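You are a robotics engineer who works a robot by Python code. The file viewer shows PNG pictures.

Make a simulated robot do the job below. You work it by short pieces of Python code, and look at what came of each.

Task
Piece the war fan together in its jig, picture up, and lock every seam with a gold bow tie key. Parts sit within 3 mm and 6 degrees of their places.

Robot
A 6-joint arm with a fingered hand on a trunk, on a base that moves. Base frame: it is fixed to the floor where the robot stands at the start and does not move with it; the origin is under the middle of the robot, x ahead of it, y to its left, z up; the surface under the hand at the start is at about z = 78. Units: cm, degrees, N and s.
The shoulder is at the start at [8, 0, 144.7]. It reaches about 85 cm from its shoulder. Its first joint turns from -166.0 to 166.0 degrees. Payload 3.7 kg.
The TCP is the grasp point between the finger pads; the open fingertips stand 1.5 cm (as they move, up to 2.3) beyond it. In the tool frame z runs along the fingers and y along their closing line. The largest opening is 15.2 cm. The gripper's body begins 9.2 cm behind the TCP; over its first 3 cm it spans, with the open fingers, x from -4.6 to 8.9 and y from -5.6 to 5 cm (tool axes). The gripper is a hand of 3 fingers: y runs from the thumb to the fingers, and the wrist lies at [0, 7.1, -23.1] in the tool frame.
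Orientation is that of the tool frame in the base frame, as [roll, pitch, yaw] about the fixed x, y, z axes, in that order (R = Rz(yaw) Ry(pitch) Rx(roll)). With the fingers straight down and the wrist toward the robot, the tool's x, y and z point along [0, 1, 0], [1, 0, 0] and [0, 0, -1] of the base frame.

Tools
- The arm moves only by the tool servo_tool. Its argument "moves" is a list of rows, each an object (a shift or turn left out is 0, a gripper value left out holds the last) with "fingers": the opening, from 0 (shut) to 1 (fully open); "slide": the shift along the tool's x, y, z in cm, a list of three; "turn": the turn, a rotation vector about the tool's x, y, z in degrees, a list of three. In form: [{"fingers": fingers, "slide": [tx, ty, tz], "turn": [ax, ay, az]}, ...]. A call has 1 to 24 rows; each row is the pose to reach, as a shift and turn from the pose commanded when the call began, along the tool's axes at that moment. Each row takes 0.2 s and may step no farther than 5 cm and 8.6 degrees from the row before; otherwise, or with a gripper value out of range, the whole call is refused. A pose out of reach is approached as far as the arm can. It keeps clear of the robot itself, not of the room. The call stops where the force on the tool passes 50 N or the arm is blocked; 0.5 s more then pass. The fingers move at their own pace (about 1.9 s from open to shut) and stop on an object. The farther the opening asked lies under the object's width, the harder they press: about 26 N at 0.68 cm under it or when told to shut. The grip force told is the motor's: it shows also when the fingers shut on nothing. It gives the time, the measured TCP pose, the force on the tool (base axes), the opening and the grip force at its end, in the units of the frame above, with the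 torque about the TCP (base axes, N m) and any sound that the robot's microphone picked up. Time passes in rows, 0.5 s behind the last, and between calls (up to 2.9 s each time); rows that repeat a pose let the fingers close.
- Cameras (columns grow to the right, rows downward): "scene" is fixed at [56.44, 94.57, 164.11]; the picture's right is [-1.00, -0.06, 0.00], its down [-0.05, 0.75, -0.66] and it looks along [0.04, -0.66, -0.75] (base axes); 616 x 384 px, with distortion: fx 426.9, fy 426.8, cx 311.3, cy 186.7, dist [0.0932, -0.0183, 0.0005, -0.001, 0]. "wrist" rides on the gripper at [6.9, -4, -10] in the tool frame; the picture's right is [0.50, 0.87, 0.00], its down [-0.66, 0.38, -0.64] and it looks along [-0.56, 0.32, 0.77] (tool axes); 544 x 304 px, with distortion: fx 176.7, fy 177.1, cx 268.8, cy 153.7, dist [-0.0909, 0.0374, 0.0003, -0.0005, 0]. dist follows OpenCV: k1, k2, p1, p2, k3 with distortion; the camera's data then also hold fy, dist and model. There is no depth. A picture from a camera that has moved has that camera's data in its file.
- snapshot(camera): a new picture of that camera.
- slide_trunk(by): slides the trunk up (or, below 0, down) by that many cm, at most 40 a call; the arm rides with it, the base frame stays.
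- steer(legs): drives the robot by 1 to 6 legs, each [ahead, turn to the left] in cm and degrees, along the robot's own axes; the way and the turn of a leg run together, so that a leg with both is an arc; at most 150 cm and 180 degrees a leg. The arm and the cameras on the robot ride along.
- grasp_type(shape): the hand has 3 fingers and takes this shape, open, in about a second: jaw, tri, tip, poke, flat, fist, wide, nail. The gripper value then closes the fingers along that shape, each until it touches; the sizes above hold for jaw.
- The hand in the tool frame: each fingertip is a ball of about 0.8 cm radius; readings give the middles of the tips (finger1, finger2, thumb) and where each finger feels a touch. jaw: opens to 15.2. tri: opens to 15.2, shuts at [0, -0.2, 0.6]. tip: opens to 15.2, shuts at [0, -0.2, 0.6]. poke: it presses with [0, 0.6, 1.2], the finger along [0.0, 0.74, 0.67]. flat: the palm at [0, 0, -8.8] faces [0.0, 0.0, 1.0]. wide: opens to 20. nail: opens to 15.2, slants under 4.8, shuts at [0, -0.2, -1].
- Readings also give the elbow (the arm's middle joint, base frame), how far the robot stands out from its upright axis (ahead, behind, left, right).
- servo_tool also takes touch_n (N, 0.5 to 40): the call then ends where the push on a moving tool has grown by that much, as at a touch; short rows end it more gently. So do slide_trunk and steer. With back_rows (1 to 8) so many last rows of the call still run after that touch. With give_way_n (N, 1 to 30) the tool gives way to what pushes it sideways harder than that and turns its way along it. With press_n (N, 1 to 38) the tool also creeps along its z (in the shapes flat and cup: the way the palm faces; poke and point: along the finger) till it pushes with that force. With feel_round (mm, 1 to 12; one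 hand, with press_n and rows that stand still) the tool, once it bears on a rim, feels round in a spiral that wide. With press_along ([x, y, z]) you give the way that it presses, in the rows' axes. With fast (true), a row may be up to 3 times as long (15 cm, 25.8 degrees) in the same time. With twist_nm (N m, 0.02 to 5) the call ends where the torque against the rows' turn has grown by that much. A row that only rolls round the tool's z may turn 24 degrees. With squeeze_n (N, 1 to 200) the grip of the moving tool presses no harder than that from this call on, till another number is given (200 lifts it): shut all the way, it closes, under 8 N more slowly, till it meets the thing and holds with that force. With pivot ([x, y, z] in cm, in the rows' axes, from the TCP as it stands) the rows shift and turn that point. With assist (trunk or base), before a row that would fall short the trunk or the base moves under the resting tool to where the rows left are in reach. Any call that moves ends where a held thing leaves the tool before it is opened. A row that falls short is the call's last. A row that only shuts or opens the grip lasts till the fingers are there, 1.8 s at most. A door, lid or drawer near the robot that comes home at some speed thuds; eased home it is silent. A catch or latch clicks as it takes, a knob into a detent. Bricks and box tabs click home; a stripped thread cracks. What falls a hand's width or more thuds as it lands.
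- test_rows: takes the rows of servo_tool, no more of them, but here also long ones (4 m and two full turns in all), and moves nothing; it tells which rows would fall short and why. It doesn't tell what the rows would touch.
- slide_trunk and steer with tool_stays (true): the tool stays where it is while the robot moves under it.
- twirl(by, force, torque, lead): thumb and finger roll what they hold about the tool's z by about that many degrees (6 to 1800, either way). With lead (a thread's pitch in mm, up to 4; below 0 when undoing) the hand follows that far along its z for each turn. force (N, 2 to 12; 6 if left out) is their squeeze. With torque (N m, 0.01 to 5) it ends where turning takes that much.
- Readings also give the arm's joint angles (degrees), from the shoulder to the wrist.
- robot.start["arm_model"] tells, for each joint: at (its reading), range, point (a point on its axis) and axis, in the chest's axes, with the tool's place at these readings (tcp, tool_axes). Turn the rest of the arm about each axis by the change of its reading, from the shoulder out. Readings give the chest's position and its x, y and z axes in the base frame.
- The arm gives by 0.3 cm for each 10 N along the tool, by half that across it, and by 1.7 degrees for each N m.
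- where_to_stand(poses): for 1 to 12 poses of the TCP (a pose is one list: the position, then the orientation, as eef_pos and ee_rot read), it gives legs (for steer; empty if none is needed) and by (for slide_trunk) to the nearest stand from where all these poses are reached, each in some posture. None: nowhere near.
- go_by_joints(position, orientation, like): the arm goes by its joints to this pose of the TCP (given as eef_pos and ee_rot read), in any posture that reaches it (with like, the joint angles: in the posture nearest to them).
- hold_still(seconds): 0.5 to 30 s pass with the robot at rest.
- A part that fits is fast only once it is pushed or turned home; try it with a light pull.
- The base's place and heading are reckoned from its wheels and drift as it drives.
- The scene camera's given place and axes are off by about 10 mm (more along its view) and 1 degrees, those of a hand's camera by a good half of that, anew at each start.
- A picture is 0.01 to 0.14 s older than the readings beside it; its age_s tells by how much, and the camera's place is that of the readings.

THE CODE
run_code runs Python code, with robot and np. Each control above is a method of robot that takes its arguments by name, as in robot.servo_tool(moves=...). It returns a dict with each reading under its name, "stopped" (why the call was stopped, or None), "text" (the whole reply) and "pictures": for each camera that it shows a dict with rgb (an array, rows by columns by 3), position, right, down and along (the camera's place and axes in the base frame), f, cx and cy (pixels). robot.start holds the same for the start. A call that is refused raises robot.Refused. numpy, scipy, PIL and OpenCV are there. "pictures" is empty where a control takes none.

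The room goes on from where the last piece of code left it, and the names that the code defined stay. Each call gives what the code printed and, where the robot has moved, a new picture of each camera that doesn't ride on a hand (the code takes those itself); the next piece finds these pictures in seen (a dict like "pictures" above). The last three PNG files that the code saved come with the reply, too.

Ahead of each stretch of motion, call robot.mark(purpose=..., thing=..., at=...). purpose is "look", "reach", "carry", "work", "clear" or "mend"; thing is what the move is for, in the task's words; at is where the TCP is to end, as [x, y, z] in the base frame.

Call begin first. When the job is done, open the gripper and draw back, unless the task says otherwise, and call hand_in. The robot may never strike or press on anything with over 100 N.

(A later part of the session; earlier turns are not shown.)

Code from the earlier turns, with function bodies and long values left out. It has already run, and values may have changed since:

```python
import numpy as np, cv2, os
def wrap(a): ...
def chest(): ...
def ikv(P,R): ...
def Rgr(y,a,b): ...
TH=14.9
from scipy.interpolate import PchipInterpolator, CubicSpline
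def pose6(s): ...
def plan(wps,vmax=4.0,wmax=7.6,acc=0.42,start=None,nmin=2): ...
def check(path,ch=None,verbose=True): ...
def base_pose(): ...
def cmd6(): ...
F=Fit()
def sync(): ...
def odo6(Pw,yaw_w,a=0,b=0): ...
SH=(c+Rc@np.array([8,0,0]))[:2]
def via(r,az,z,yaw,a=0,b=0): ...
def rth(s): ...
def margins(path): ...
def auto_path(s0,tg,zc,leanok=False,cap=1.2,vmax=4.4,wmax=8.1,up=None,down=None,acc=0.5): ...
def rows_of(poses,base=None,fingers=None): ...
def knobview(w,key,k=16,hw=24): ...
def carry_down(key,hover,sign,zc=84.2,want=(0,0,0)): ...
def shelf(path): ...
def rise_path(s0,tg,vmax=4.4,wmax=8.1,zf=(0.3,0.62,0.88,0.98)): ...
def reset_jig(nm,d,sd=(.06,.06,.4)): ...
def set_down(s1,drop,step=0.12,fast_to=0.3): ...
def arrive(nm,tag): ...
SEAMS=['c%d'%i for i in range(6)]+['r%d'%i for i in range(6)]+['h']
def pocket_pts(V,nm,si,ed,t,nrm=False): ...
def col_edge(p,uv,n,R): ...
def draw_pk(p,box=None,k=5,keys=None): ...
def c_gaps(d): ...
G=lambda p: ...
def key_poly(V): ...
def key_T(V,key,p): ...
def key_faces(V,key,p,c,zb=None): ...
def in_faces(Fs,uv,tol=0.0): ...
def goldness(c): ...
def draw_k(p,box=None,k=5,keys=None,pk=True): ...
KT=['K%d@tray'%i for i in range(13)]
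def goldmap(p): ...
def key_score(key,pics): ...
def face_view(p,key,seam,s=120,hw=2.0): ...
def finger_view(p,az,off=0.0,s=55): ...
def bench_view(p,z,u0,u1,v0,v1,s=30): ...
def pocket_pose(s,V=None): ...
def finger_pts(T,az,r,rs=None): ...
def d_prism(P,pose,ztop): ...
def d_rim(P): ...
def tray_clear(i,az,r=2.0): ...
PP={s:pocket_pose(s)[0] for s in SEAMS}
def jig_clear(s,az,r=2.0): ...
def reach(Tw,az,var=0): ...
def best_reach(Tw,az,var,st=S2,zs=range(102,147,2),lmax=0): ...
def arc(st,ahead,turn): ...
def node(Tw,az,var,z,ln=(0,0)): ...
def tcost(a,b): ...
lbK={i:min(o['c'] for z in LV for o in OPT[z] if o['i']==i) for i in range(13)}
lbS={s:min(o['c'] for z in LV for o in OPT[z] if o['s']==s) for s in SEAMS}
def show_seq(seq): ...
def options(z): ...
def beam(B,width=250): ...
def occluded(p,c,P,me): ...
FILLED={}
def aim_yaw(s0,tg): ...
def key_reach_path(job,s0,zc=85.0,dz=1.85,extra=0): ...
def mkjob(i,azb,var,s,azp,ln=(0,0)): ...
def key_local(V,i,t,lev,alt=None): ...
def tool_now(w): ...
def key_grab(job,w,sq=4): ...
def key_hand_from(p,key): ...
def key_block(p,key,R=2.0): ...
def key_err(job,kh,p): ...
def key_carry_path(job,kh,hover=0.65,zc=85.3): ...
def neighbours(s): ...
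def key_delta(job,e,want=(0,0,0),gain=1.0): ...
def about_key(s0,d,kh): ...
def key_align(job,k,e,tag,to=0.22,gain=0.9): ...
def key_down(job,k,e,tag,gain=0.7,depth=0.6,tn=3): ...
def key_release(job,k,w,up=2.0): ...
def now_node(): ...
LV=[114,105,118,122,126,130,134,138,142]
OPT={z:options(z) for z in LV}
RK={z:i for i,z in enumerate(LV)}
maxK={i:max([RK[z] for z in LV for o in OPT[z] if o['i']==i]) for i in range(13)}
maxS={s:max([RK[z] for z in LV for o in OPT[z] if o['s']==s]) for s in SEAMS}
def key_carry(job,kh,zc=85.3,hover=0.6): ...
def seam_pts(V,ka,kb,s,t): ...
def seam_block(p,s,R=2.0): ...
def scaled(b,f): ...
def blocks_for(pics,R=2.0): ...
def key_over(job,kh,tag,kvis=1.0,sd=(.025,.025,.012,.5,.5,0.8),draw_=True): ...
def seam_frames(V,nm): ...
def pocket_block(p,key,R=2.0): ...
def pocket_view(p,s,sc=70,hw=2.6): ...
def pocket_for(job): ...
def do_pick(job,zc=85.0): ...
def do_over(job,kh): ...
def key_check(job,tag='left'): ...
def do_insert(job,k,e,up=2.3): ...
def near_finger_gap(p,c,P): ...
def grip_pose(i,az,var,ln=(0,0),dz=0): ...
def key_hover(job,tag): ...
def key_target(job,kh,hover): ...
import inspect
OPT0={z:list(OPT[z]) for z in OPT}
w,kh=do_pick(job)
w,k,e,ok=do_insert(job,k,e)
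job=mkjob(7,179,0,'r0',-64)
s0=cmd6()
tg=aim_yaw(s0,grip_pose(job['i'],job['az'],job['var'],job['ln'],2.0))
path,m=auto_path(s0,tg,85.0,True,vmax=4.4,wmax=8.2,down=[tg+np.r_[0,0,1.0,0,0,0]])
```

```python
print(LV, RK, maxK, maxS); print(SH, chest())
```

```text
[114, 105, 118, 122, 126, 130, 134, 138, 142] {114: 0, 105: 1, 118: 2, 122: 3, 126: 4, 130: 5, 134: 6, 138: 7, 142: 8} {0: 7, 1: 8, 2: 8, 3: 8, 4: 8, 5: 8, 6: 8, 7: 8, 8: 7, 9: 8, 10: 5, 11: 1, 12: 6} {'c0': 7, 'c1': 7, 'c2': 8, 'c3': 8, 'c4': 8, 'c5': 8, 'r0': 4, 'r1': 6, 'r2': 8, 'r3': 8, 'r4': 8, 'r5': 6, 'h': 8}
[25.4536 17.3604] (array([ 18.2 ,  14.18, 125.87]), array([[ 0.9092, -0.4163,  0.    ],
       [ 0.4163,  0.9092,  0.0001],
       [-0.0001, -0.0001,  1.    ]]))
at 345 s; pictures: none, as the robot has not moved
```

```python
c_,Rc_=chest()
def marg_z(path,z):
    c=c_.copy(); c[2]=z; P=(path[:,:3]-c)@Rc_; R=np.array([Rc_.T@Rgr(*s[3:6]) for s in path])
    q,m,ez=ikv(P,R); return np.minimum.reduce([m,(q[:,5]+115)/3,(172-np.abs(q[:,6]))/3,(ez+c[2]-87)/2]),q
for z in (122,126,130,134,138,142):
    print('z',z)
    for r_ in (32,36,40,44,48,52,56):
        P=np.array([via(r_,10,85.2,y) for y in np.arange(-180,180,3.)]); m,q=marg_z(P,z); o=np.argsort(q[:,6])
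        print(r_,' '.join('%5.1f'%np.interp(j,q[o,6],m[o]) for j in range(-150,151,30)))
print({i:round(rth(grip_pose(i,0,0))[0],1) for i in (1,2,3,4,7,8,9)},{s:round(rth(odo6(np.r_[PP[s][:2],82],0))[0],1) for s in SEAMS if s not in FILLED})
```

```text
z 122
32   0.5  -6.4 -14.4 -18.2 -19.4 -19.6 -19.4 -18.2 -14.4  -6.4   0.5
36   1.4  -4.5 -11.7 -16.0 -17.6 -18.0 -17.6 -16.0 -11.7  -4.5   1.4
40   2.0  -2.6  -9.2 -13.6 -15.6 -16.1 -15.6 -13.6  -9.2  -2.6   2.0
44   2.7  -0.6  -6.7 -11.1 -13.2 -13.9 -13.2 -11.1  -6.7  -0.6   2.7
48   3.6   1.6  -4.0  -8.1 -10.2 -10.9 -10.2  -8.1  -4.0   1.6   3.6
52   4.6   4.0  -0.9  -4.2  -5.2  -4.5  -5.2  -4.2  -0.9   4.0   4.6
56   5.9   5.9   2.3  -0.4  -3.0  -3.8  -3.0  -0.4   2.3   5.9   5.9
z 126
32   2.6  -2.3 -10.0 -14.7 -16.6 -17.1 -16.6 -14.7 -10.0  -2.3   2.6
36   2.9  -1.0  -8.1 -12.9 -15.0 -15.6 -15.0 -12.9  -8.1  -1.0   2.9
40   3.5   0.5  -6.1 -10.8 -13.2 -13.8 -13.2 -10.9  -6.1   0.5   3.5
44   4.1   2.2  -3.9  -8.5 -10.9 -11.6 -10.9  -8.5  -3.9   2.2   4.1
48   5.0   4.2  -1.4  -5.5  -7.7  -8.4  -7.7  -5.6  -1.4   4.2   5.0
52   6.0   6.5   1.6  -1.5  -0.4  -2.0  -0.4  -1.5   1.6   6.5   6.0
56   7.3   5.3   1.8  -1.1  -4.0  -4.8  -4.0  -1.1   1.8   5.2   7.1
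z 130
32   4.4   1.6  -6.1 -11.4 -13.8 -14.5 -13.8 -11.4  -6.1   1.6   4.4
36   4.7   2.5  -4.7  -9.9 -12.4 -13.1 -12.4  -9.9  -4.7   2.5   4.7
40   5.1   3.7  -3.0  -8.0 -10.6 -11.4 -10.6  -8.0  -3.0   3.7   5.1
44   5.7   5.2  -1.0  -5.7  -8.3  -9.0  -8.3  -5.7  -1.0   5.2   5.7
48   6.5   7.0   1.4  -2.8  -4.8  -5.3  -4.8  -2.8   1.4   7.0   6.5
52   7.3   7.5   4.0   0.9  -1.3  -2.2  -1.3   0.9   4.0   7.5   7.2
56   6.5   4.3   1.2  -2.1  -5.1  -6.0  -5.1  -2.1   1.2   4.3   6.5
z 134
32   6.3   5.3  -2.4  -8.1 -11.0 -11.8 -11.0  -8.1  -2.4   5.3   6.3
36   6.5   5.9  -1.2  -6.8  -9.7 -10.5  -9.7  -6.8  -1.2   5.9   6.5
40   6.8   6.9   0.2  -5.0  -7.9  -8.7  -7.9  -5.0   0.2   6.9   6.9
44   7.2   8.0   2.1  -2.8  -5.4  -6.1  -5.4  -2.8   2.1   8.0   7.2
48   7.3   8.9   4.4   0.3  -1.0  -0.0  -1.0   0.3   4.4   8.9   7.3
52   7.3   6.2   3.0   0.1  -2.7  -3.7  -2.7   0.1   3.0   6.2   7.3
56   4.9   3.1   0.4  -3.4  -6.4  -7.4  -6.4  -3.4   0.4   3.1   4.9
z 138
32   7.3   8.4   1.3  -4.9  -8.1  -9.1  -8.1  -4.9   1.3   8.4   7.3
36   7.3   8.6   2.2  -3.6  -6.8  -7.7  -6.8  -3.6   2.2   8.6   7.3
40   7.3   9.1   3.6  -1.9  -4.9  -5.8  -4.9  -1.9   3.6   9.1   7.3
44   7.3   9.8   5.3   0.4  -2.0  -2.6  -2.0   0.4   5.3   9.8   7.3
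48   7.3   7.7   4.6   1.4  -0.8  -1.8  -0.8   1.4   4.6   7.7   7.3
52   6.4   4.7   1.8  -1.1  -4.4  -5.4  -4.4  -1.1   1.8   4.7   6.4
56   3.1   1.7  -0.3  -4.8  -8.0  -9.0  -8.0  -4.8  -0.3   1.7   3.1
z 142
32   7.3  10.4   4.9  -1.6  -5.1  -6.2  -5.1  -1.6   4.9  10.4   7.3
36   7.3  10.6   5.7  -0.3  -3.7  -4.7  -3.7  -0.3   5.7  10.6   7.3
40   7.3  11.0   7.0   1.5  -1.5  -2.4  -1.5   1.5   7.0  11.0   7.3
44   7.3   8.7   5.8   2.7   0.5  -0.5   0.5   2.7   5.8   8.7   7.3
48   7.0   5.8   3.1   0.2  -2.8  -3.8  -2.8   0.2   3.1   5.8   7.1
52   4.2   2.9   0.6  -2.8  -6.2  -7.3  -6.2  -2.8   0.6   2.9   4.2
56   1.0   0.2  -2.0  -6.5  -9.8 -10.8  -9.8  -6.5  -2.0   0.2   1.0
{1: np.float64(36.0), 2: np.float64(36.9), 3: np.float64(36.9), 4: np.float64(38.5), 7: np.float64(46.9), 8: np.float64(49.8), 9: np.float64(51.8)} {'c0': np.float64(56.0), 'c4': np.float64(47.4), 'r0': np.float64(61.4), 'r1': np.float64(57.0), 'r3': np.float64(41.4), 'r4': np.float64(48.0), 'h': np.float64(38.5)}
at 345 s; pictures: none, as the robot has not moved
```

```python
tcost0=tcost
def tcost(a,b):
    c,dy=tcost0(a,b); return c+(6 if a['j7']*b['j7']<0 else 0),dy
for z in OPT0:
    OPT[z]=[]
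    for o in OPT0[z]:
        o=dict(o); o['c']=o['c']+(6 if o['a']['j7']*o['b']['j7']<0 else 0); OPT[z].append(o)
DK=frozenset({12,11,10,6,0,5}); DS=frozenset(FILLED); TC={}; st0=now_node()
B=beam([(0,DK,DS,st0,126,[])],1200)
for b in B[:4]: print(round(b[0],1)); show_seq(b[5])
```

```text
36.9
z126 K7  az -179 var    0 j7 -101 m3.5 (reach dy  121) -> r0  az  -64 j7 -137 m1.5 dy  115 knob 0.68
z126 K9  az   83 var  120 j7 -126 m6.6 (reach dy  -92) -> c0  az  179 j7 -151 m6.3 dy   96 knob 0.53
z126 K8  az -179 var    0 j7 -101 m5.4 (reach dy -119) -> r1  az    0 j7  152 m6.1 dy -180 knob 0.46
z142 K1  az -179 var -120 j7   52 m2.4 (reach dy   61) -> h   az -179 j7   85 m7.2 dy    0 knob 0.31
z142 K2  az  -99 var  120 j7   80 m6.7 (reach dy  -40) -> r3  az  -60 j7   78 m5.1 dy   38 knob 0.62
z142 K3  az -179 var -120 j7   40 m1.5 (reach dy    1) -> c4  az   54 j7 -135 m6.1 dy  233 knob 0.54
z142 K4  az  150 var  120 j7 -168 m1.1 (reach dy  -24) -> r4  az  174 j7 -142 m4.8 dy   25 knob 0.90
37.4
z126 K7  az -179 var  120 j7  139 m4.8 (reach dy -118) -> r1  az  179 j7 -138 m4.7 dy  359 knob 0.75
z126 K9  az   83 var  120 j7 -126 m6.6 (reach dy  -95) -> c0  az  179 j7 -151 m6.3 dy   96 knob 0.53
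z126 K8  az -179 var    0 j7 -101 m5.4 (reach dy -119) -> r0  az  -64 j7 -137 m1.5 dy  115 knob 0.68
z142 K4  az  150 var  120 j7 -168 m1.1 (reach dy  -26) -> r3  az  119 j7  -80 m5.3 dy  -30 knob 0.64
z142 K1  az -179 var    0 j7  -52 m2.4 (reach dy  -58) -> r4  az   -5 j7  127 m5.3 dy -185 knob 0.59
z142 K2  az  -99 var  120 j7   80 m6.7 (reach dy   25) -> c4  az -125 j7  135 m5.0 dy  -26 knob 0.04
z142 K3  az -179 var -120 j7   40 m1.5 (reach dy   66) -> h   az -179 j7   85 m7.2 dy    0 knob 0.31
37.7
z126 K7  az -179 var  120 j7  139 m4.8 (reach dy -118) -> r1  az  179 j7 -138 m4.7 dy  359 knob 0.75
z126 K9  az   83 var  120 j7 -126 m6.6 (reach dy  -95) -> c0  az  179 j7 -151 m6.3 dy   96 knob 0.53
z126 K8  az -179 var    0 j7 -101 m5.4 (reach dy -119) -> r0  az  -64 j7 -137 m1.5 dy  115 knob 0.68
z142 K4  az  150 var    0 j7  -43 m1.6 (reach dy -146) -> r4  az   -5 j7  127 m5.3 dy -154 knob 0.59
z142 K1  az -179 var -120 j7   52 m2.4 (reach dy   65) -> h   az -179 j7   85 m7.2 dy    0 knob 0.31
z142 K2  az  -99 var  120 j7   80 m6.7 (reach dy  -40) -> c4  az -125 j7  135 m5.0 dy  -26 knob 0.04
z142 K3  az -179 var -120 j7   40 m1.5 (reach dy   66) -> r3  az  119 j7  133 m9.0 dy  -61 knob 0.64
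39.1
z126 K7  az -179 var  120 j7  139 m4.8 (reach dy -118) -> r1  az  179 j7 -138 m4.7 dy  359 knob 0.75
z126 K9  az   83 var  120 j7 -126 m6.6 (reach dy  -95) -> c0  az  179 j7 -151 m6.3 dy   96 knob 0.53
z126 K8  az -179 var    0 j7 -101 m5.4 (reach dy -119) -> r0  az  -64 j7 -137 m1.5 dy  115 knob 0.68
z142 K4  az  150 var    0 j7  -43 m1.6 (reach dy -146) -> r4  az   -5 j7  127 m5.3 dy -154 knob 0.59
z142 K1  az -179 var -120 j7   52 m2.4 (reach dy   65) -> h   az -179 j7   85 m7.2 dy    0 knob 0.31
z142 K2  az  -99 var  120 j7   80 m6.7 (reach dy  -40) -> r3  az  -60 j7   78 m5.1 dy   38 knob 0.62
z142 K3  az -179 var  120 j7  159 m3.8 (reach dy -118) -> c4  az -125 j7  135 m5.0 dy   53 knob 0.04
at 345 s; pictures: scene
```

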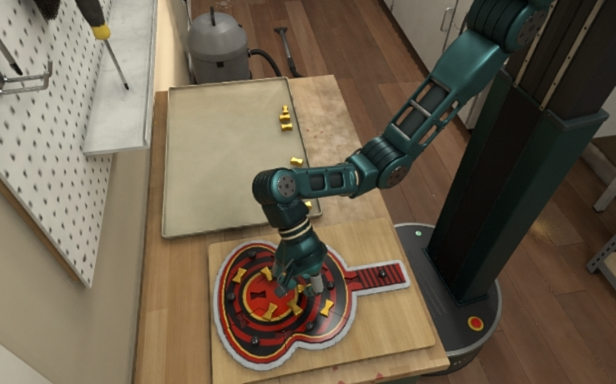

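```python
from collections import defaultdict
D=defaultdict(list)
for z in OPT0:
    for o in OPT0[z]:
        if o['i'] in DK or o['s'] in DS or o['a']['j7']*o['b']['j7']<0: continue
        D[('+' if o['a']['j7']>0 else '-',o['s'],o['i'],round(wrap(F.v[KT[o['i']]][2]+o['fl']-TH)),o['var'],round(wrap(PP[o['s']][2]+o['f2']-TH)),round(JC[o['s'],o['f2']],2),tuple(o['need']-DK))].append('%d(%.1f/%.1f)'%(z,o['a']['m'],o['b']['m']))
for k_ in sorted(D): print(*k_,' '.join(sorted(D[k_])))
```

```text
+ c0 9 -96 0 0 0.14 (8,) 130(1.1/5.5) 134(1.6/3.6) 138(2.1/1.5)
+ c0 9 84 -120 180 0.53 () 118(3.7/1.6)
+ c4 2 -99 120 -126 0.04 (1,) 134(3.0/8.3) 138(5.1/7.5) 142(6.7/5.0)
+ c4 3 -180 120 -126 0.04 (2,) 126(1.5/4.7) 130(2.0/6.4) 134(2.5/8.3) 138(3.1/7.5) 142(3.8/5.0)
+ c4 7 -180 120 -126 0.04 () 118(1.7/1.7) 122(3.1/3.1) 126(4.8/4.7) 130(6.6/6.4) 134(7.9/8.3) 138(5.5/7.5) 142(2.9/5.0)
+ c4 8 -180 120 -126 0.04 (9,) 118(2.6/1.7) 122(4.0/3.1) 126(5.7/4.7) 130(7.4/6.4) 134(5.3/8.3) 138(3.0/7.5)
+ c4 9 -96 0 54 0.54 (8,) 130(1.1/2.2) 134(1.6/4.3) 138(2.1/3.5)
+ h 1 -179 -120 -179 0.31 () 142(2.4/7.2)
+ h 2 81 -120 -179 0.31 (3,) 134(6.6/2.9) 138(8.5/5.0) 142(9.0/7.2)
+ h 3 -180 -120 -179 0.31 (2,) 142(1.5/7.2)
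+ h 4 150 -120 -179 0.31 () 138(1.6/5.0) 142(2.7/7.2)
+ h 9 -96 0 1 1.53 (8,) 130(1.1/4.7) 134(1.6/5.8) 138(2.1/6.7) 142(1.5/7.7)
+ r0 2 81 -120 116 0.32 (3,) 126(2.8/1.8)
+ r0 9 84 -120 116 0.32 () 114(2.2/4.8) 118(3.7/4.1) 122(5.4/3.1) 126(4.7/1.8)
+ r1 9 -96 0 -1 0.46 (8,) 130(1.1/5.2) 134(1.6/3.3)
+ r1 9 84 -120 179 0.75 () 114(2.2/2.6) 118(3.7/1.9)
+ r3 1 -179 -120 119 0.64 () 142(2.4/9.0)
+ r3 2 -99 120 -61 0.62 (1,) 134(3.0/2.3) 138(5.1/4.5) 142(6.7/5.1)
+ r3 2 81 -120 119 0.64 (3,) 126(2.8/3.4) 130(4.6/5.2) 134(6.6/7.0) 138(8.5/9.0) 142(9.0/9.0)
+ r3 3 -180 -120 119 0.64 (2,) 142(1.5/9.0)
+ r3 3 -180 120 -61 0.62 (2,) 134(2.5/2.3) 138(3.1/4.5) 142(3.8/5.1)
+ r3 4 150 -120 119 0.64 () 138(1.6/9.0) 142(2.7/9.0)
+ r3 7 -180 120 -61 0.62 () 134(7.9/2.3) 138(5.5/4.5) 142(2.9/5.1)
+ r3 8 -180 120 -61 0.62 (9,) 134(5.3/2.3) 138(3.0/4.5)
+ r3 9 84 -120 119 0.64 () 122(5.4/1.8) 126(4.7/3.4) 130(3.0/5.2)
+ r4 2 81 -120 175 0.9 (3,) 130(4.6/2.2) 134(6.6/3.1)
+ r4 9 -96 0 -5 0.59 (8,) 130(1.1/6.3) 134(1.6/8.1) 138(2.1/7.9) 142(1.5/5.3)
+ r4 9 84 -120 175 0.9 () 130(3.0/2.2)
- c0 2 81 120 180 0.53 (3,) 134(2.2/2.8)
- c0 9 -96 -120 0 0.14 (8,) 126(1.4/2.0)
- c0 9 84 120 180 0.53 () 114(2.0/3.0) 118(3.4/4.3) 122(4.9/5.7) 126(6.6/6.3) 130(5.2/4.7) 134(3.2/2.8)
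- c4 2 -99 0 -126 0.04 (1,) 130(4.7/2.8) 134(6.6/4.2) 138(8.6/2.1)
- c4 3 -180 0 -126 0.04 (2,) 138(1.8/2.1)
- c4 7 -180 0 -126 0.04 () 130(5.5/2.8) 134(4.0/4.2) 138(1.8/2.1)
- c4 8 -180 0 -126 0.04 (9,) 130(4.0/2.8) 134(2.0/4.2)
- c4 9 -96 -120 54 0.54 (8,) 126(1.4/4.3)
- h 2 81 120 -179 0.31 (3,) 134(2.2/6.8) 138(4.3/8.7) 142(6.4/9.0)
- h 4 150 120 -179 0.31 () 142(1.1/9.0)
- h 9 84 120 -179 0.31 () 122(4.9/1.5) 126(6.6/3.1) 130(5.2/4.9) 134(3.2/6.8)
- r0 2 -99 0 -64 0.68 (1,) 126(2.8/1.5)
- r0 7 -180 0 -64 0.68 () 122(1.7/2.8) 126(3.5/1.5)
- r0 8 -180 0 -64 0.68 (9,) 118(1.9/3.8) 122(3.5/2.8) 126(5.4/1.5)
- r1 2 81 120 179 0.75 (3,) 134(2.2/1.3)
- r1 9 84 120 179 0.75 () 114(2.0/3.7) 118(3.4/5.0) 122(4.9/6.1) 126(6.6/4.7) 130(5.2/3.2) 134(3.2/1.3)
- r3 1 -179 0 -61 0.62 () 142(2.4/9.0)
- r3 2 -99 0 -61 0.62 (1,) 126(2.8/3.4) 130(4.7/5.1) 134(6.6/7.0) 138(8.6/8.9) 142(9.0/9.0)
- r3 2 81 120 119 0.64 (3,) 134(2.2/2.8) 138(4.3/4.9) 142(6.4/5.3)
- r3 3 -180 0 -61 0.62 (2,) 138(1.8/8.9) 142(4.3/9.0)
- r3 4 150 0 -61 0.62 () 142(1.6/9.0)
- r3 4 150 120 119 0.64 () 142(1.1/5.3)
- r3 7 -180 0 -61 0.62 () 122(1.7/1.8) 126(3.5/3.4) 130(5.5/5.1) 134(4.0/7.0) 138(1.8/8.9)
- r3 8 -180 0 -61 0.62 (9,) 122(3.5/1.8) 126(5.4/3.4) 130(4.0/5.1) 134(2.0/7.0)
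- r3 9 84 120 119 0.64 () 134(3.2/2.8)
- r4 2 81 120 175 0.9 (3,) 134(2.2/6.7) 138(4.3/7.3) 142(6.4/4.8)
- r4 4 150 120 175 0.9 () 142(1.1/4.8)
- r4 9 -96 -120 -5 0.59 (8,) 126(1.4/1.6)
- r4 9 84 120 175 0.9 () 118(3.4/1.8) 122(4.9/3.2) 126(6.6/4.8) 130(5.2/5.9) 134(3.2/6.7)
at 345 s; pictures: none, as the robot has not moved
```

```python
PEN=1.5
def tcost(a,b):
    c,dy=tcost0(a,b); return c+(PEN if a['j7']*b['j7']<0 else 0),dy
for z in OPT0:
    OPT[z]=[]
    for o in OPT0[z]:
        o=dict(o); o['c']=o['c']+(PEN if o['a']['j7']*o['b']['j7']<0 else 0); OPT[z].append(o)
TC={}; B=beam([(0,DK,DS,st0,126,[])],3000)
for b in B[:3]: print(round(b[0],1)); show_seq(b[5])
o9=[o for o in OPT[126] if o['i']==9 and o['var']==-120 and o['s']=='r0' and o['a']['j7']>0][0]
c9=tcost(st0,o9['a'])[0]+o9['c']-lbK[9]-0.7*lbS['r0']
B2=beam([(c9,DK|{9},DS|{'r0'},o9['b'],126,[o9])],3000)
for b in B2[:2]: print(round(b[0],1)); show_seq(b[5])
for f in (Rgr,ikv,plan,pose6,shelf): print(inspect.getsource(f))
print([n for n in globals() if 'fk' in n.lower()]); print([j['range'] for j in robot.start['arm_model']['joints']] if 'joints' in robot.start['arm_model'] else robot.start['arm_model'])
```

```text
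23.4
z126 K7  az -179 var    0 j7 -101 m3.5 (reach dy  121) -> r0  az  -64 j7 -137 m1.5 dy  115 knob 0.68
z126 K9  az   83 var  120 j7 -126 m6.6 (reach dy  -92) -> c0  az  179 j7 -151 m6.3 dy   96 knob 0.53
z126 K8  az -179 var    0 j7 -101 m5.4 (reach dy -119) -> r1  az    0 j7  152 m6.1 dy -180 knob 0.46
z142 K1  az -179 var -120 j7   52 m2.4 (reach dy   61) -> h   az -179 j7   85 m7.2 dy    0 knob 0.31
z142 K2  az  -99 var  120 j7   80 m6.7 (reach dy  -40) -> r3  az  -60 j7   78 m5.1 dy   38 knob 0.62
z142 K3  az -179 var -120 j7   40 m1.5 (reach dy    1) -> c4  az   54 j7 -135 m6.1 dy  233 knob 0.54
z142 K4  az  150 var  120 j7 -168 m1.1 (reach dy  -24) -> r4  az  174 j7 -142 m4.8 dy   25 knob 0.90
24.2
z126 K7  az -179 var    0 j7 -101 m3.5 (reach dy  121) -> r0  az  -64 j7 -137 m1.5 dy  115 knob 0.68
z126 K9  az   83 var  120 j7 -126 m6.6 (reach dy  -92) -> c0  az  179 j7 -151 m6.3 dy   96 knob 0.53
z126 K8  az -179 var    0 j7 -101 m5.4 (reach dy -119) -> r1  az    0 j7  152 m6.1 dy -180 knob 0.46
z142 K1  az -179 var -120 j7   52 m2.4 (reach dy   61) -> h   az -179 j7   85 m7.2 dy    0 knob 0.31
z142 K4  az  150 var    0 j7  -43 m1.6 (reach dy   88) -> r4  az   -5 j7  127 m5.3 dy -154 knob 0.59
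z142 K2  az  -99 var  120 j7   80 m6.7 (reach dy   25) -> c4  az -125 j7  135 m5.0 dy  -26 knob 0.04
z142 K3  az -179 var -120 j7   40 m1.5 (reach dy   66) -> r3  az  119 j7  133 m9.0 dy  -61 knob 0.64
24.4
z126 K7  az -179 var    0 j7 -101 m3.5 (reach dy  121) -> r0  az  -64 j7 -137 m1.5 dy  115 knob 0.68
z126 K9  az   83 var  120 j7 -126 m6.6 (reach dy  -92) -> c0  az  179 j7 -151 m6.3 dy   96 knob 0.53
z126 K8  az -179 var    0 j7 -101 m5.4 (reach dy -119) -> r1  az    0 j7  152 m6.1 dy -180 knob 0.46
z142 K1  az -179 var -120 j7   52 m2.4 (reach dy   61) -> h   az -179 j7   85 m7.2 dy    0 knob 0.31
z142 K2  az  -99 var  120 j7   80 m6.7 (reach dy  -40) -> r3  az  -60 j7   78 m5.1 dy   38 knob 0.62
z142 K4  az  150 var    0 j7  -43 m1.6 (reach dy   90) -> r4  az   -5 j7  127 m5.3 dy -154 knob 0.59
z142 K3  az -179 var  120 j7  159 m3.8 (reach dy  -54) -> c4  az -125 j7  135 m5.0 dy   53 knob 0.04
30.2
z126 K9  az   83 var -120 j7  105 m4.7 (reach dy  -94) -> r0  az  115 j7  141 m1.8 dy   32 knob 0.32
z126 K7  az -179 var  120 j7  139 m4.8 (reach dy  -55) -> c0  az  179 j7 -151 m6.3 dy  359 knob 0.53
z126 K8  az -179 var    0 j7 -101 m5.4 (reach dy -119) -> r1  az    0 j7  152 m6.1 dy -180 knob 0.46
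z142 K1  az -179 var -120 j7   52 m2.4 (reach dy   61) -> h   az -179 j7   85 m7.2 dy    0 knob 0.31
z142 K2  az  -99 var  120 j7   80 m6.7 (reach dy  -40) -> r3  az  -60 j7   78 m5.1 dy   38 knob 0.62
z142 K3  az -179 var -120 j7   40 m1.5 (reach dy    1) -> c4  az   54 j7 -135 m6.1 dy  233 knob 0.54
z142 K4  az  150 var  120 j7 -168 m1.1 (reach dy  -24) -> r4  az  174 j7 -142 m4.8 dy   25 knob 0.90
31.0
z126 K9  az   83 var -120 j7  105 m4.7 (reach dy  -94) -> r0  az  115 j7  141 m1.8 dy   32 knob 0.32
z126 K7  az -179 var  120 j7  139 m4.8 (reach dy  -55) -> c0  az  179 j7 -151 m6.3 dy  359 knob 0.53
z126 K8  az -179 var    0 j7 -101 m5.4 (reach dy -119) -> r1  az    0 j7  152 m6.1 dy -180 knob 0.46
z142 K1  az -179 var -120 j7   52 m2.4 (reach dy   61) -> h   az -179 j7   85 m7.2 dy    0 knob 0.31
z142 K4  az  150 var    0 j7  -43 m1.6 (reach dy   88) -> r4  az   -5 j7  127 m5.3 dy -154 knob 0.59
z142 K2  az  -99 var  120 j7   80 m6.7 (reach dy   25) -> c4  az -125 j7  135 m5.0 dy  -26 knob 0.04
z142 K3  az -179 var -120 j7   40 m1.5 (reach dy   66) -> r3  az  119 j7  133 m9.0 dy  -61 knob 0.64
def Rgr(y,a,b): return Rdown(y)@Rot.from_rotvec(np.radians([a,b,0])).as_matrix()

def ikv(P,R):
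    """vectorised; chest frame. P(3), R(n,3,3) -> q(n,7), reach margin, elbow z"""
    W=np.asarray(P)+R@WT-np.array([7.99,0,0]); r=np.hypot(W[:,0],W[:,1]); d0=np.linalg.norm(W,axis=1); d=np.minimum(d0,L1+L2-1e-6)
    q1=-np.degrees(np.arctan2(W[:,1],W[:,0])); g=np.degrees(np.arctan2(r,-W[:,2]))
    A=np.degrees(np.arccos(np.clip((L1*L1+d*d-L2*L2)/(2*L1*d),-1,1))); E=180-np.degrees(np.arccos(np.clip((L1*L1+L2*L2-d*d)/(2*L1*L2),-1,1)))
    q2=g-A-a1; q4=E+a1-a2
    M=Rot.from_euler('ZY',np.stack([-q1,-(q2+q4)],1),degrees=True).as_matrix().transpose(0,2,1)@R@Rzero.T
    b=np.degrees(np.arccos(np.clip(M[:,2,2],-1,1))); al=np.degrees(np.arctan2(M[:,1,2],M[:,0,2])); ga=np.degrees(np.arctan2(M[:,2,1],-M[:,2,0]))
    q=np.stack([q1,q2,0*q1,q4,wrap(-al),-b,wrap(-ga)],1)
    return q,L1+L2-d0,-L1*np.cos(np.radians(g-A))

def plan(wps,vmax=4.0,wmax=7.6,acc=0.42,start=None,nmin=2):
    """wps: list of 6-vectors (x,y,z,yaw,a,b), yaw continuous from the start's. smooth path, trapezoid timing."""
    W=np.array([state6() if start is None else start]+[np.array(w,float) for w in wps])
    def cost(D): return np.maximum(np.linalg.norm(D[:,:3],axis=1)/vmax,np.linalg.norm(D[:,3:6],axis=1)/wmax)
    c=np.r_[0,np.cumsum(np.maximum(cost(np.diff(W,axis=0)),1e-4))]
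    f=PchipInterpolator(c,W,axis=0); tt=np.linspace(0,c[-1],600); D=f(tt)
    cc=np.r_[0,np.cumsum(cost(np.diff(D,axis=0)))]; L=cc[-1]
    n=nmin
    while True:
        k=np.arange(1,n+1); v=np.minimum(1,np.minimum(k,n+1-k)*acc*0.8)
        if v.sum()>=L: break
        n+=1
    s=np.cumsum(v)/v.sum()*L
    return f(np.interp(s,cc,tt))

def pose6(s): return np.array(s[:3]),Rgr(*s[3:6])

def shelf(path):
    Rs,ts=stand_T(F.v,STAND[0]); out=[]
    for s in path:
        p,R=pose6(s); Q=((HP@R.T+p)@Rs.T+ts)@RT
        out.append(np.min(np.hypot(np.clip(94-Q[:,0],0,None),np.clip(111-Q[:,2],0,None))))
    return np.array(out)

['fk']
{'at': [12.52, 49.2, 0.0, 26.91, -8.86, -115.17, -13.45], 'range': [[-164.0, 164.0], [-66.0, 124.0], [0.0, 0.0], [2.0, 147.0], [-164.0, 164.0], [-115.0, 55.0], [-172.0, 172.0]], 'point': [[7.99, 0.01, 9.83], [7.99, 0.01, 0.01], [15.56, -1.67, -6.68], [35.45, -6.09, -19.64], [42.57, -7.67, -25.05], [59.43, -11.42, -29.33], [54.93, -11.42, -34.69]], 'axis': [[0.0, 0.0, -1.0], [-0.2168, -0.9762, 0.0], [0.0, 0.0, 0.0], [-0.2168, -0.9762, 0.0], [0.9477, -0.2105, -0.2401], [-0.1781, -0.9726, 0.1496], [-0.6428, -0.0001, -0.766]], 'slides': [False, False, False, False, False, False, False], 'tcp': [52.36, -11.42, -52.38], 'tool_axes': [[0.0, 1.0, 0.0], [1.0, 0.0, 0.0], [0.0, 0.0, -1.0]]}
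at 345 s; pictures: none, as the robot has not moved
```

```python
from scipy.optimize import least_squares
from scipy.interpolate import CubicSpline
def cross_path(s0,tg,zc,cap=1.3,vmax=4.4,wmax=8.1,up=None,down=None,acc=0.5,nv=7):
    """as auto_path, but leaning the hand so that the wrist can pass through its middle"""
    (r0_,a0),(r1,a1)=rth(s0),rth(tg); fr=np.linspace(0,1,nv+2)[1:-1]; bump=np.sin(np.pi*fr)
    def mk(x):
        X=x.reshape(5,nv); V=[]
        for i,f in enumerate(fr):
            z=zc if 0<i<nv-1 else (max(s0[2],zc-0.3) if i==0 else max(tg[2]+1.2,zc-0.4))
            if s0[2]>zc: z=max(z,s0[2]+(zc-s0[2])*min(1,f*1.3))
            ln=s0[4:]+(tg[4:]-s0[4:])*f+3*X[3:5,i]
            V.append(via(r0_+(r1-r0_)*f+X[0,i],a0+(a1-a0)*f+X[1,i],z+0.035*np.linalg.norm(ln),s0[3]+(tg[3]-s0[3])*f+3*X[2,i],*ln))
        return V
    def dense(x): return PchipInterpolator(np.r_[0,fr,1],np.array([s0]+mk(x)+[tg]),axis=0)(np.linspace(0,1,4*nv+5))
    def res(x):
        P=dense(x); m,q=margins(P); X=np.pad(x.reshape(5,nv),((0,0),(1,1))); D=np.diff(P,axis=0)
        st=np.maximum(np.linalg.norm(D[:,:3],axis=1)/vmax,np.linalg.norm(D[:,3:],axis=1)/wmax)
        return np.r_[4*np.clip(cap-m[1:-1],0,None),0.35*np.diff(X,2,axis=1).ravel(),0.12*np.diff(X,axis=1).ravel(),0.1*X[3:].ravel(),2.0*st,0.03*np.diff(q[:,4])]
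    best=None
    for la,lr in ((-7,4),(-9,0),(-5,8)):
        x0=np.zeros((5,nv)); x0[3]=la*bump; x0[0]=lr*bump; o=least_squares(res,x0.ravel(),max_nfev=60,diff_step=None)
        if best is None or o.cost<best.cost: best=o
    path=plan((up or [])+mk(best.x)+(down or [])+[tg],vmax=vmax,wmax=wmax,start=s0,acc=acc); m,q=margins(path)
    print('cross: worst margin %.2f, most lean %.0f'%(m.min(),np.linalg.norm(path[:,4:],axis=1).max()),'largest joint step',np.abs(np.diff(q,axis=0)).max(0).round(0),'shelf %.1f'%shelf(path).min()); check(path)
    return path,m.min()
sync(); s0=cmd6(); tg=aim_yaw(s0,grip_pose(job['i'],job['az'],job['var'],job['ln'],2.0))
path,m=cross_path(s0,tg,85.0,wmax=8.2,down=[tg+np.r_[0,0,1.0,0,0,0]]); mm,q=margins(path)
np.set_printoptions(linewidth=200); print(np.c_[path,mm,q[:,[0,1,3,4,5,6]]].round(1))
```

```text
cross: worst margin 0.99, most lean 26 largest joint step [ 5.  6.  0. 11.  6.  2. 14.] shelf 9.6
n 19 reach margin 1.2 j6 min -112.0 j7 98..-104 (max abs 105) elbow z 99.6 j2max 58 j4 37..77
[[  60.5   52.1   84.9   45.6   -1.2    1.     1.   -12.4   38.3   74.4   42.  -112.    97.6]
 [  64.    51.7   85.    48.8   -4.     3.3    1.2  -10.7   41.8   68.3   38.7 -111.3   89.5]
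 [  68.3   50.7   85.1   54.1   -7.7    4.6    1.5   -8.6   47.3   58.2   33.9 -110.5   78.2]
 [  72.    48.6   85.3   61.3  -11.3    4.6    1.5   -6.1   52.2   48.8   28.5 -110.5   65.7]
 [  75.1   45.9   85.5   68.8  -14.5    4.6    1.3   -3.1   55.1   43.3   23.3 -111.1   53.4]
 [  78.    42.9   85.6   76.3  -17.7    4.5    1.4    0.1   57.2   39.1   17.9 -110.9   40.9]
 [  80.6   39.4   85.7   83.9  -20.6    4.3    1.3    3.9   58.    37.4   12.9 -110.8   28.3]
 [  82.6   35.6   85.8   91.8  -22.8    4.1    1.3    8.    57.9   37.6    8.4 -111.2   15.3]
 [  84.3   31.6   85.9   99.7  -24.6    4.     1.2   12.6   58.2   36.9    4.4 -110.4    1.9]
 [  84.9   27.3   85.9  107.9  -25.3    3.8    1.3   17.3   57.8   37.8    0.6 -110.7  -11.7]
 [  84.7   23.    85.9  115.9  -24.4    2.8    1.2   21.5   57.6   38.4   -4.  -111.3  -24.7]
 [  84.3   18.6   85.8  123.8  -22.7    1.6    1.3   25.4   58.1   37.3   -9.1 -110.4  -37.2]
 [  83.1   14.4   85.7  131.4  -20.     0.8    1.4   28.8   57.6   38.4  -14.6 -110.2  -49.2]
 [  81.3   10.5   85.6  138.8  -16.4    0.4    1.4   31.6   55.6   42.4  -20.5 -110.8  -61.1]
 [  79.1    6.8   85.3  146.   -12.6    0.4    1.3   34.2   52.4   48.6  -26.5 -111.1  -73.2]
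 [  76.3    3.5   84.9  153.    -8.5    0.4    1.4   36.3   47.5   57.3  -32.6 -110.9  -85.1]
 [  73.2    0.9   84.5  159.9   -4.1    0.2    1.7   37.7   41.3   68.4  -38.2 -110.   -96.6]
 [  70.5   -1.1   84.   165.4   -0.6    0.     2.5   38.9   35.7   77.   -41.8 -107.6 -104.8]
 [  70.1   -1.4   82.5  166.3    0.     0.     3.3   39.1   34.2   76.5  -41.7 -105.2 -104.2]]
at 345 s; pictures: scene
```

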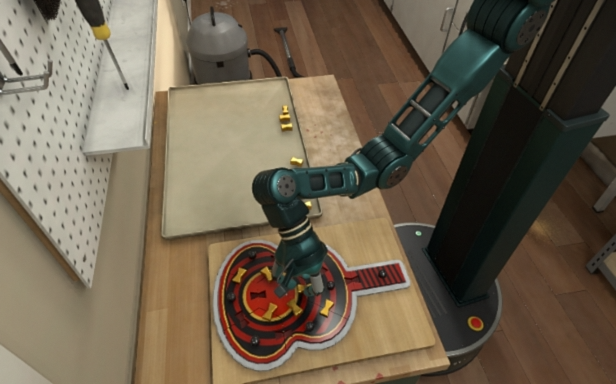

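```python
auto_path0=auto_path
def auto_path(s0,tg,zc,leanok=False,cap=1.2,vmax=4.4,wmax=8.1,up=None,down=None,acc=0.5):
    _,q=margins(np.array([s0,tg]))
    if q[0,6]*q[1,6]>0:
        path,m=auto_path0(s0,tg,zc,leanok,cap,vmax,wmax,up,down,acc)
        if m>0.5: return path,m
    return cross_path(s0,tg,zc,1.3,vmax,wmax,up,down,acc)
print(robot.test_rows(moves=rows_of([pose6(s) for s in path],base=base_pose(),fingers=None))['text'][:400])
w,kh=do_pick(job)
path,m=key_carry_path(job,kh,0.75,85.3); print(m,shelf(path).min())
```

```text
every row is in reach
fingertips at the last pose, as now bent (base frame): [[68.6, 0.0, 81.8], [72.0, -0.9, 81.8], [69.5, -3.4, 81.7]]
cross: worst margin 0.99, most lean 26 largest joint step [ 5.  6.  0. 11.  6.  2. 14.] shelf 9.6
n 19 reach margin 1.2 j6 min -112.0 j7 98..-104 (max abs 105) elbow z 99.6 j2max 58 j4 37..77
{'stopped': None, 'time': 349.1, 'eef_pos': [70.02, -1.47, 82.33], 'ee_rot': [180.0, 0.1, 166.2], 'wrist_force': [-0.7, 0.1, 0.1], 'torque': [0.03, 0.0, 0.01], 'gripper_width': 2.34, 'grip_force': 0.1, 'joint angles': [39.3, 34.2, 0.0, 76.3, -41.6, -104.8, -104.1]}
it 1 rms 0.63 n 263
K7@tray [70.39 -2.58 14.05] +- [0.02 0.02 0.24]
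w110 [-0.01 -0.07 -0.03  0.07 -0.04  0.01] +- [0.02 0.02 0.02 0.06 0.09 0.06]
shift [ 0.01  0.08 -1.88 -1.06  0.    0.  ]
n 6 reach margin 7.9 j6 min -105.3 j7 -103..-101 (max abs 103) elbow z 99.4 j2max 34 j4 73..76
{'stopped': None, 'time': 350.7, 'eef_pos': [70.01, -1.37, 80.5], 'ee_rot': [-180.0, 0.0, 165.3], 'wrist_force': [0.0, 0.9, 0.9], 'torque': [-0.02, 0.0, 0.01], 'gripper_width': 2.34, 'grip_force': 0.0, 'joint angles': [39.0, 33.7, 0.0, 73.0, -41.2, -102.8, -100.6]}
{'stopped': None, 'time': 352.0, 'eef_pos': [70.01, -1.38, 80.5], 'ee_rot': [-180.0, 0.0, 165.3], 'wrist_force': [0.2, 0.5, 0.7], 'torque': [0.0, 0.01, -0.02], 'gripper_width': 1.07, 'grip_force': 3.8, 'joint angles': [39.0, 33.7, 0.0, 73.0, -41.2, -102.8, -100.7]}
[[1.14, 0.68, 0.68], [-1.13, 0.66, 0.55], [0.0, -1.31, 0.63]] [[0.82, 0.33, 0.54], [-0.58, 0.25, 0.73], [0.19, -0.74, 0.56]]
it 3 rms 0.62 n 187
K7@tray2 [70.42 -2.41 15.96] +- [0.01 0.01 0.33]
w111 [-0.01 -0.03  0.03  0.14 -0.06 -0.04] +- [0.01 0.01 0.01 0.07 0.09 0.04]
in hand [   0.77   -0.32    0.32    0.2     0.1  -148.16]
shape [0. 0. 0. 0. 0. 0. 0. 0. 0.] worst margin 1.67
n 18 reach margin 1.7 j6 min -106.4 j7 -104..-135 (max abs 136) elbow z 99.8 j2max 53 j4 41..77
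1.6720538656396045 11.708118452578084
at 352 s; pictures: scene, d1.png, d2.png
```

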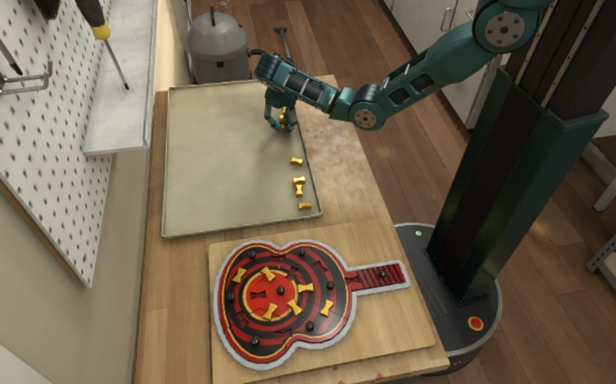

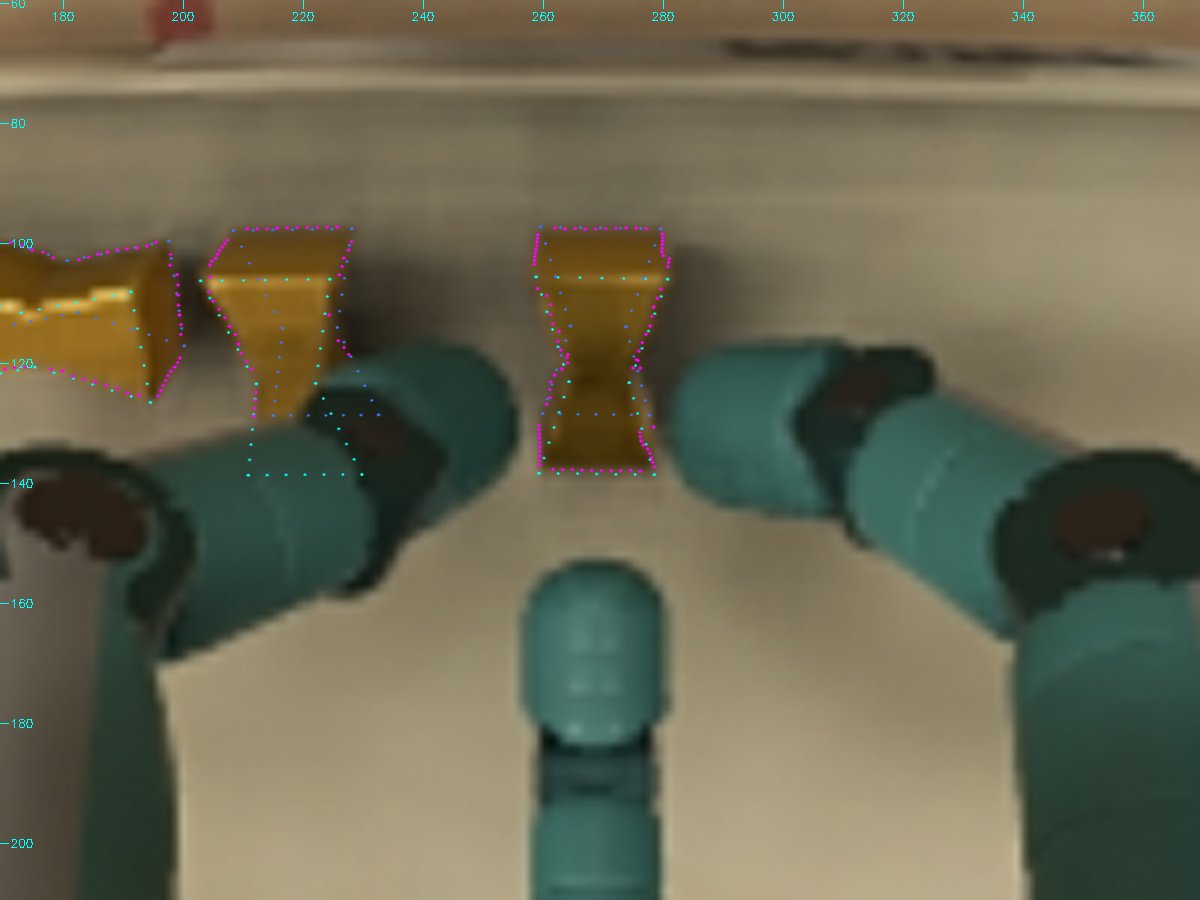

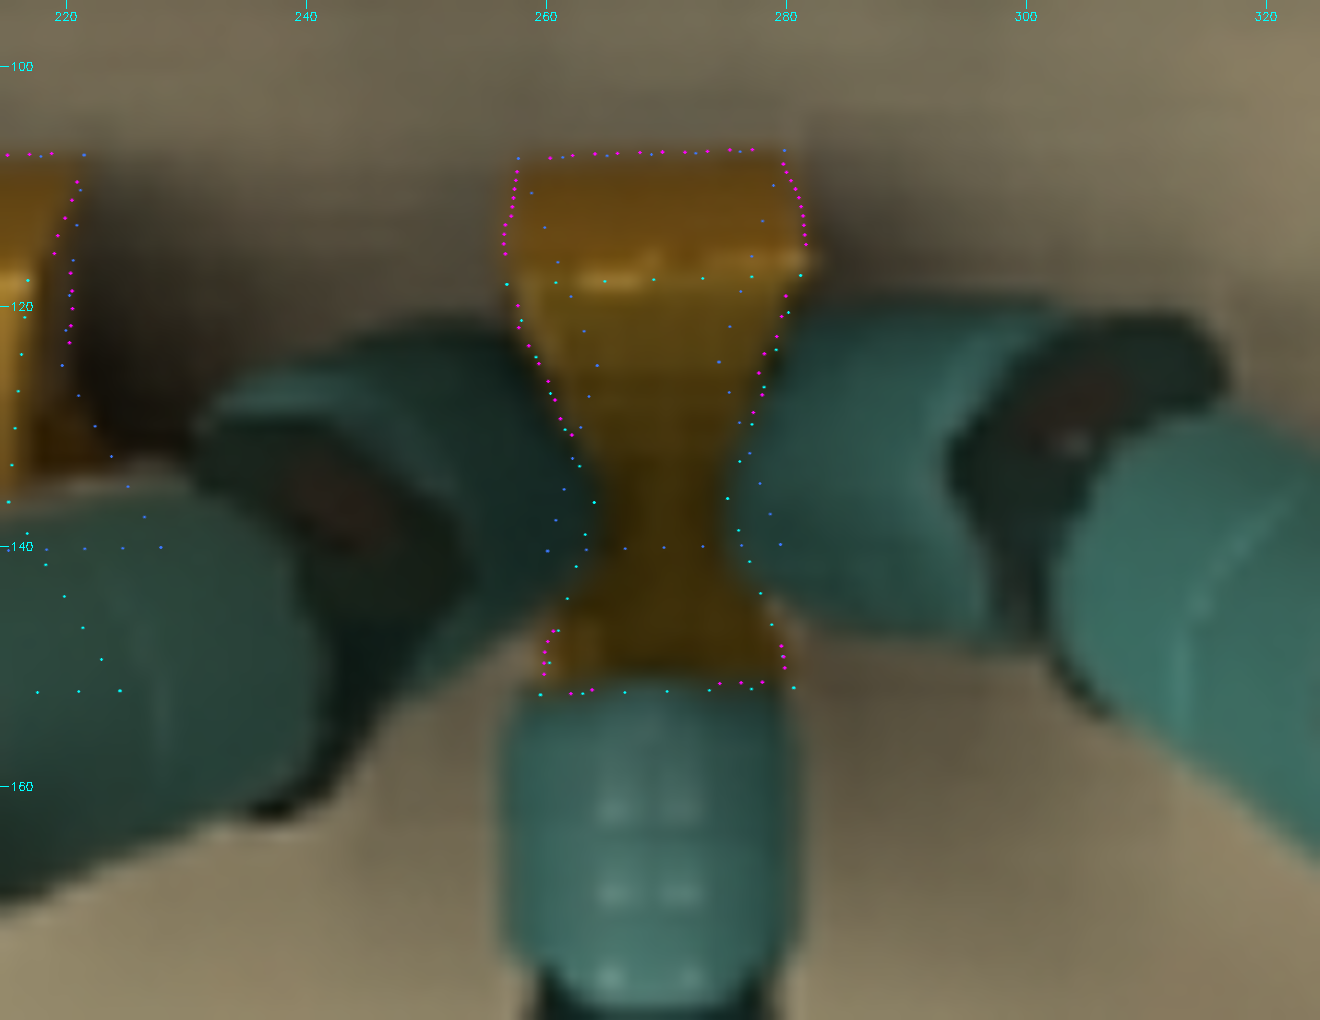

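```python
w,k,e=do_over(job,kh)
```

```text
shape [0. 0. 0. 0. 0. 0. 0. 0. 0.] worst margin 1.67
n 18 reach margin 1.7 j6 min -106.4 j7 -104..-135 (max abs 136) elbow z 99.8 j2max 53 j4 41..77
{'stopped': None, 'time': 356.4, 'eef_pos': [69.61, 59.98, 83.52], 'ee_rot': [179.6, -0.1, -81.5], 'wrist_force': [0.4, 0.3, 0.2], 'torque': [0.03, -0.03, -0.03], 'gripper_width': 0.84, 'grip_force': 3.9, 'joint angles': [-23.4, 53.5, 0.0, 40.4, -26.9, -64.1, -135.0]}
it 3 rms 0.82 n 741
it 2 rms 0.72 n 761
in hand change [ 0.04  0.01  0.   -0.52  0.17  0.57] n 36
K7 over err [ 0.08 -0.11  0.73  0.73] halves [ 0.04 -0.16]
{'stopped': None, 'time': 357.3, 'eef_pos': [69.73, 60.21, 83.14], 'ee_rot': [179.7, -0.1, -82.2], 'wrist_force': [-0.6, 0.1, 0.7], 'torque': [-0.01, -0.03, 0.01], 'gripper_width': 0.84, 'grip_force': 4.0, 'joint angles': [-23.5, 54.6, 0.0, 37.0, -27.7, -62.2, -133.2]}
it 3 rms 0.87 n 688
it 3 rms 0.73 n 720
in hand change [ 0.03  0.    0.   -0.43  0.15 -0.09] n 37
K7 low err [-0.01  0.11 -0.47  0.22] halves [ 0.04 -0.15]
at 357 s; pictures: scene, d1.png
```

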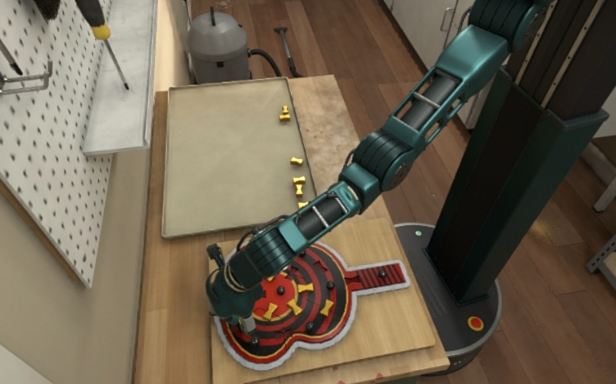

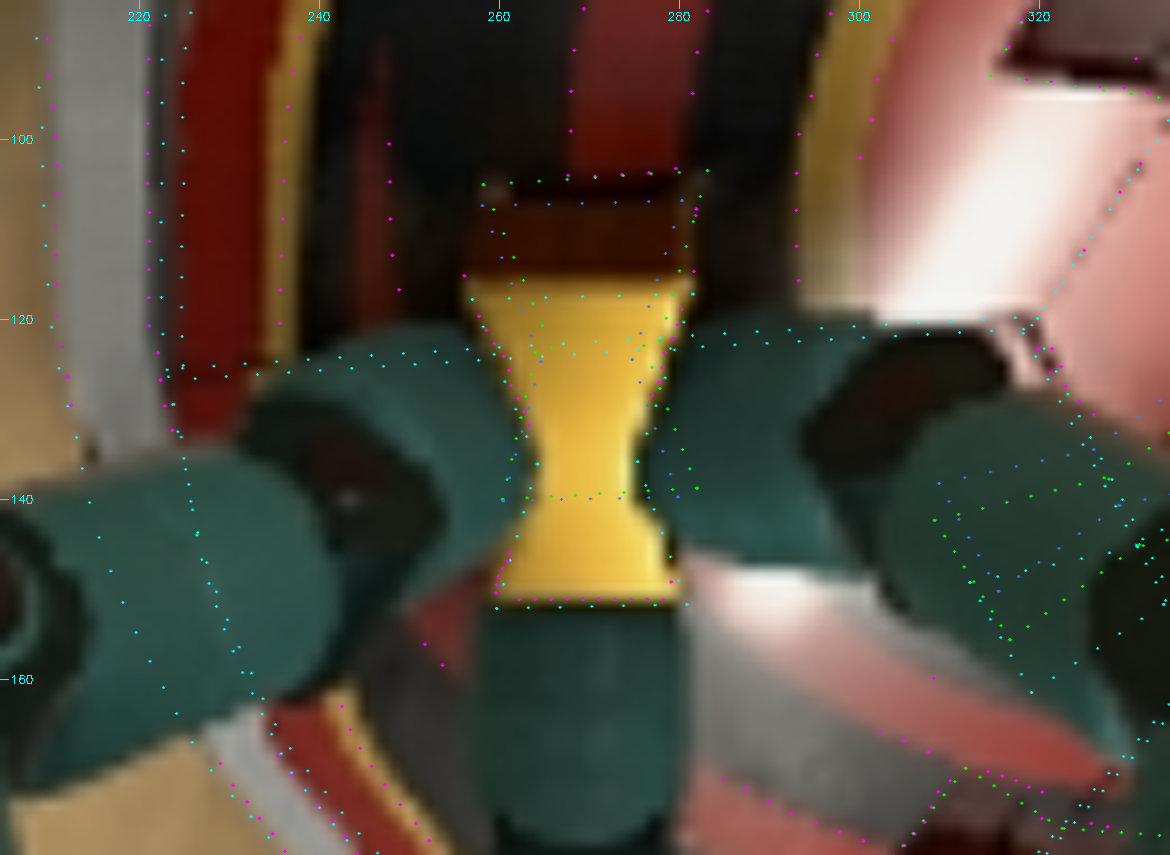

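```python
w,k,e,ok=do_insert(job,k,e); print(ok)
```

```text
{'stopped': None, 'time': 359.0, 'eef_pos': [69.57, 60.11, 82.41], 'ee_rot': [179.7, -0.1, -82.1], 'wrist_force': [-0.1, -0.8, -0.5], 'torque': [0.0, 0.0, 0.04], 'gripper_width': 0.99, 'grip_force': 4.1, 'joint angles': [-23.5, 54.5, 0.0, 35.7, -28.1, -61.0, -132.5]}
[[0.81, 0.32, 0.56], [-0.62, 0.26, 0.6], [0.18, -0.64, 0.64]]
it 3 rms 0.79 n 680
it 2 rms 0.7 n 697
in hand change [ 0.02  0.    0.   -0.16  0.03 -1.11] n 36
K7 down err [-0.02 -0.01 -1.6  -0.48] halves [ 0.05 -0.14]
tips over the fan -0.08
{'stopped': None, 'time': 361.5, 'eef_pos': [69.55, 60.05, 84.78], 'ee_rot': [179.7, -0.1, -82.2], 'wrist_force': [-0.9, -0.3, 0.8], 'torque': [-0.02, -0.02, -0.04], 'gripper_width': 2.26, 'grip_force': 0.2, 'joint angles': [-23.5, 53.8, 0.0, 42.3, -26.7, -66.1, -135.5]}
[]
it 2 rms 0.7 n 822
key vs pocket [0.03 0.02] -1.9 foot depth 0.77 +- 0.06
True
at 362 s; pictures: scene, d1.png, d3.png
```

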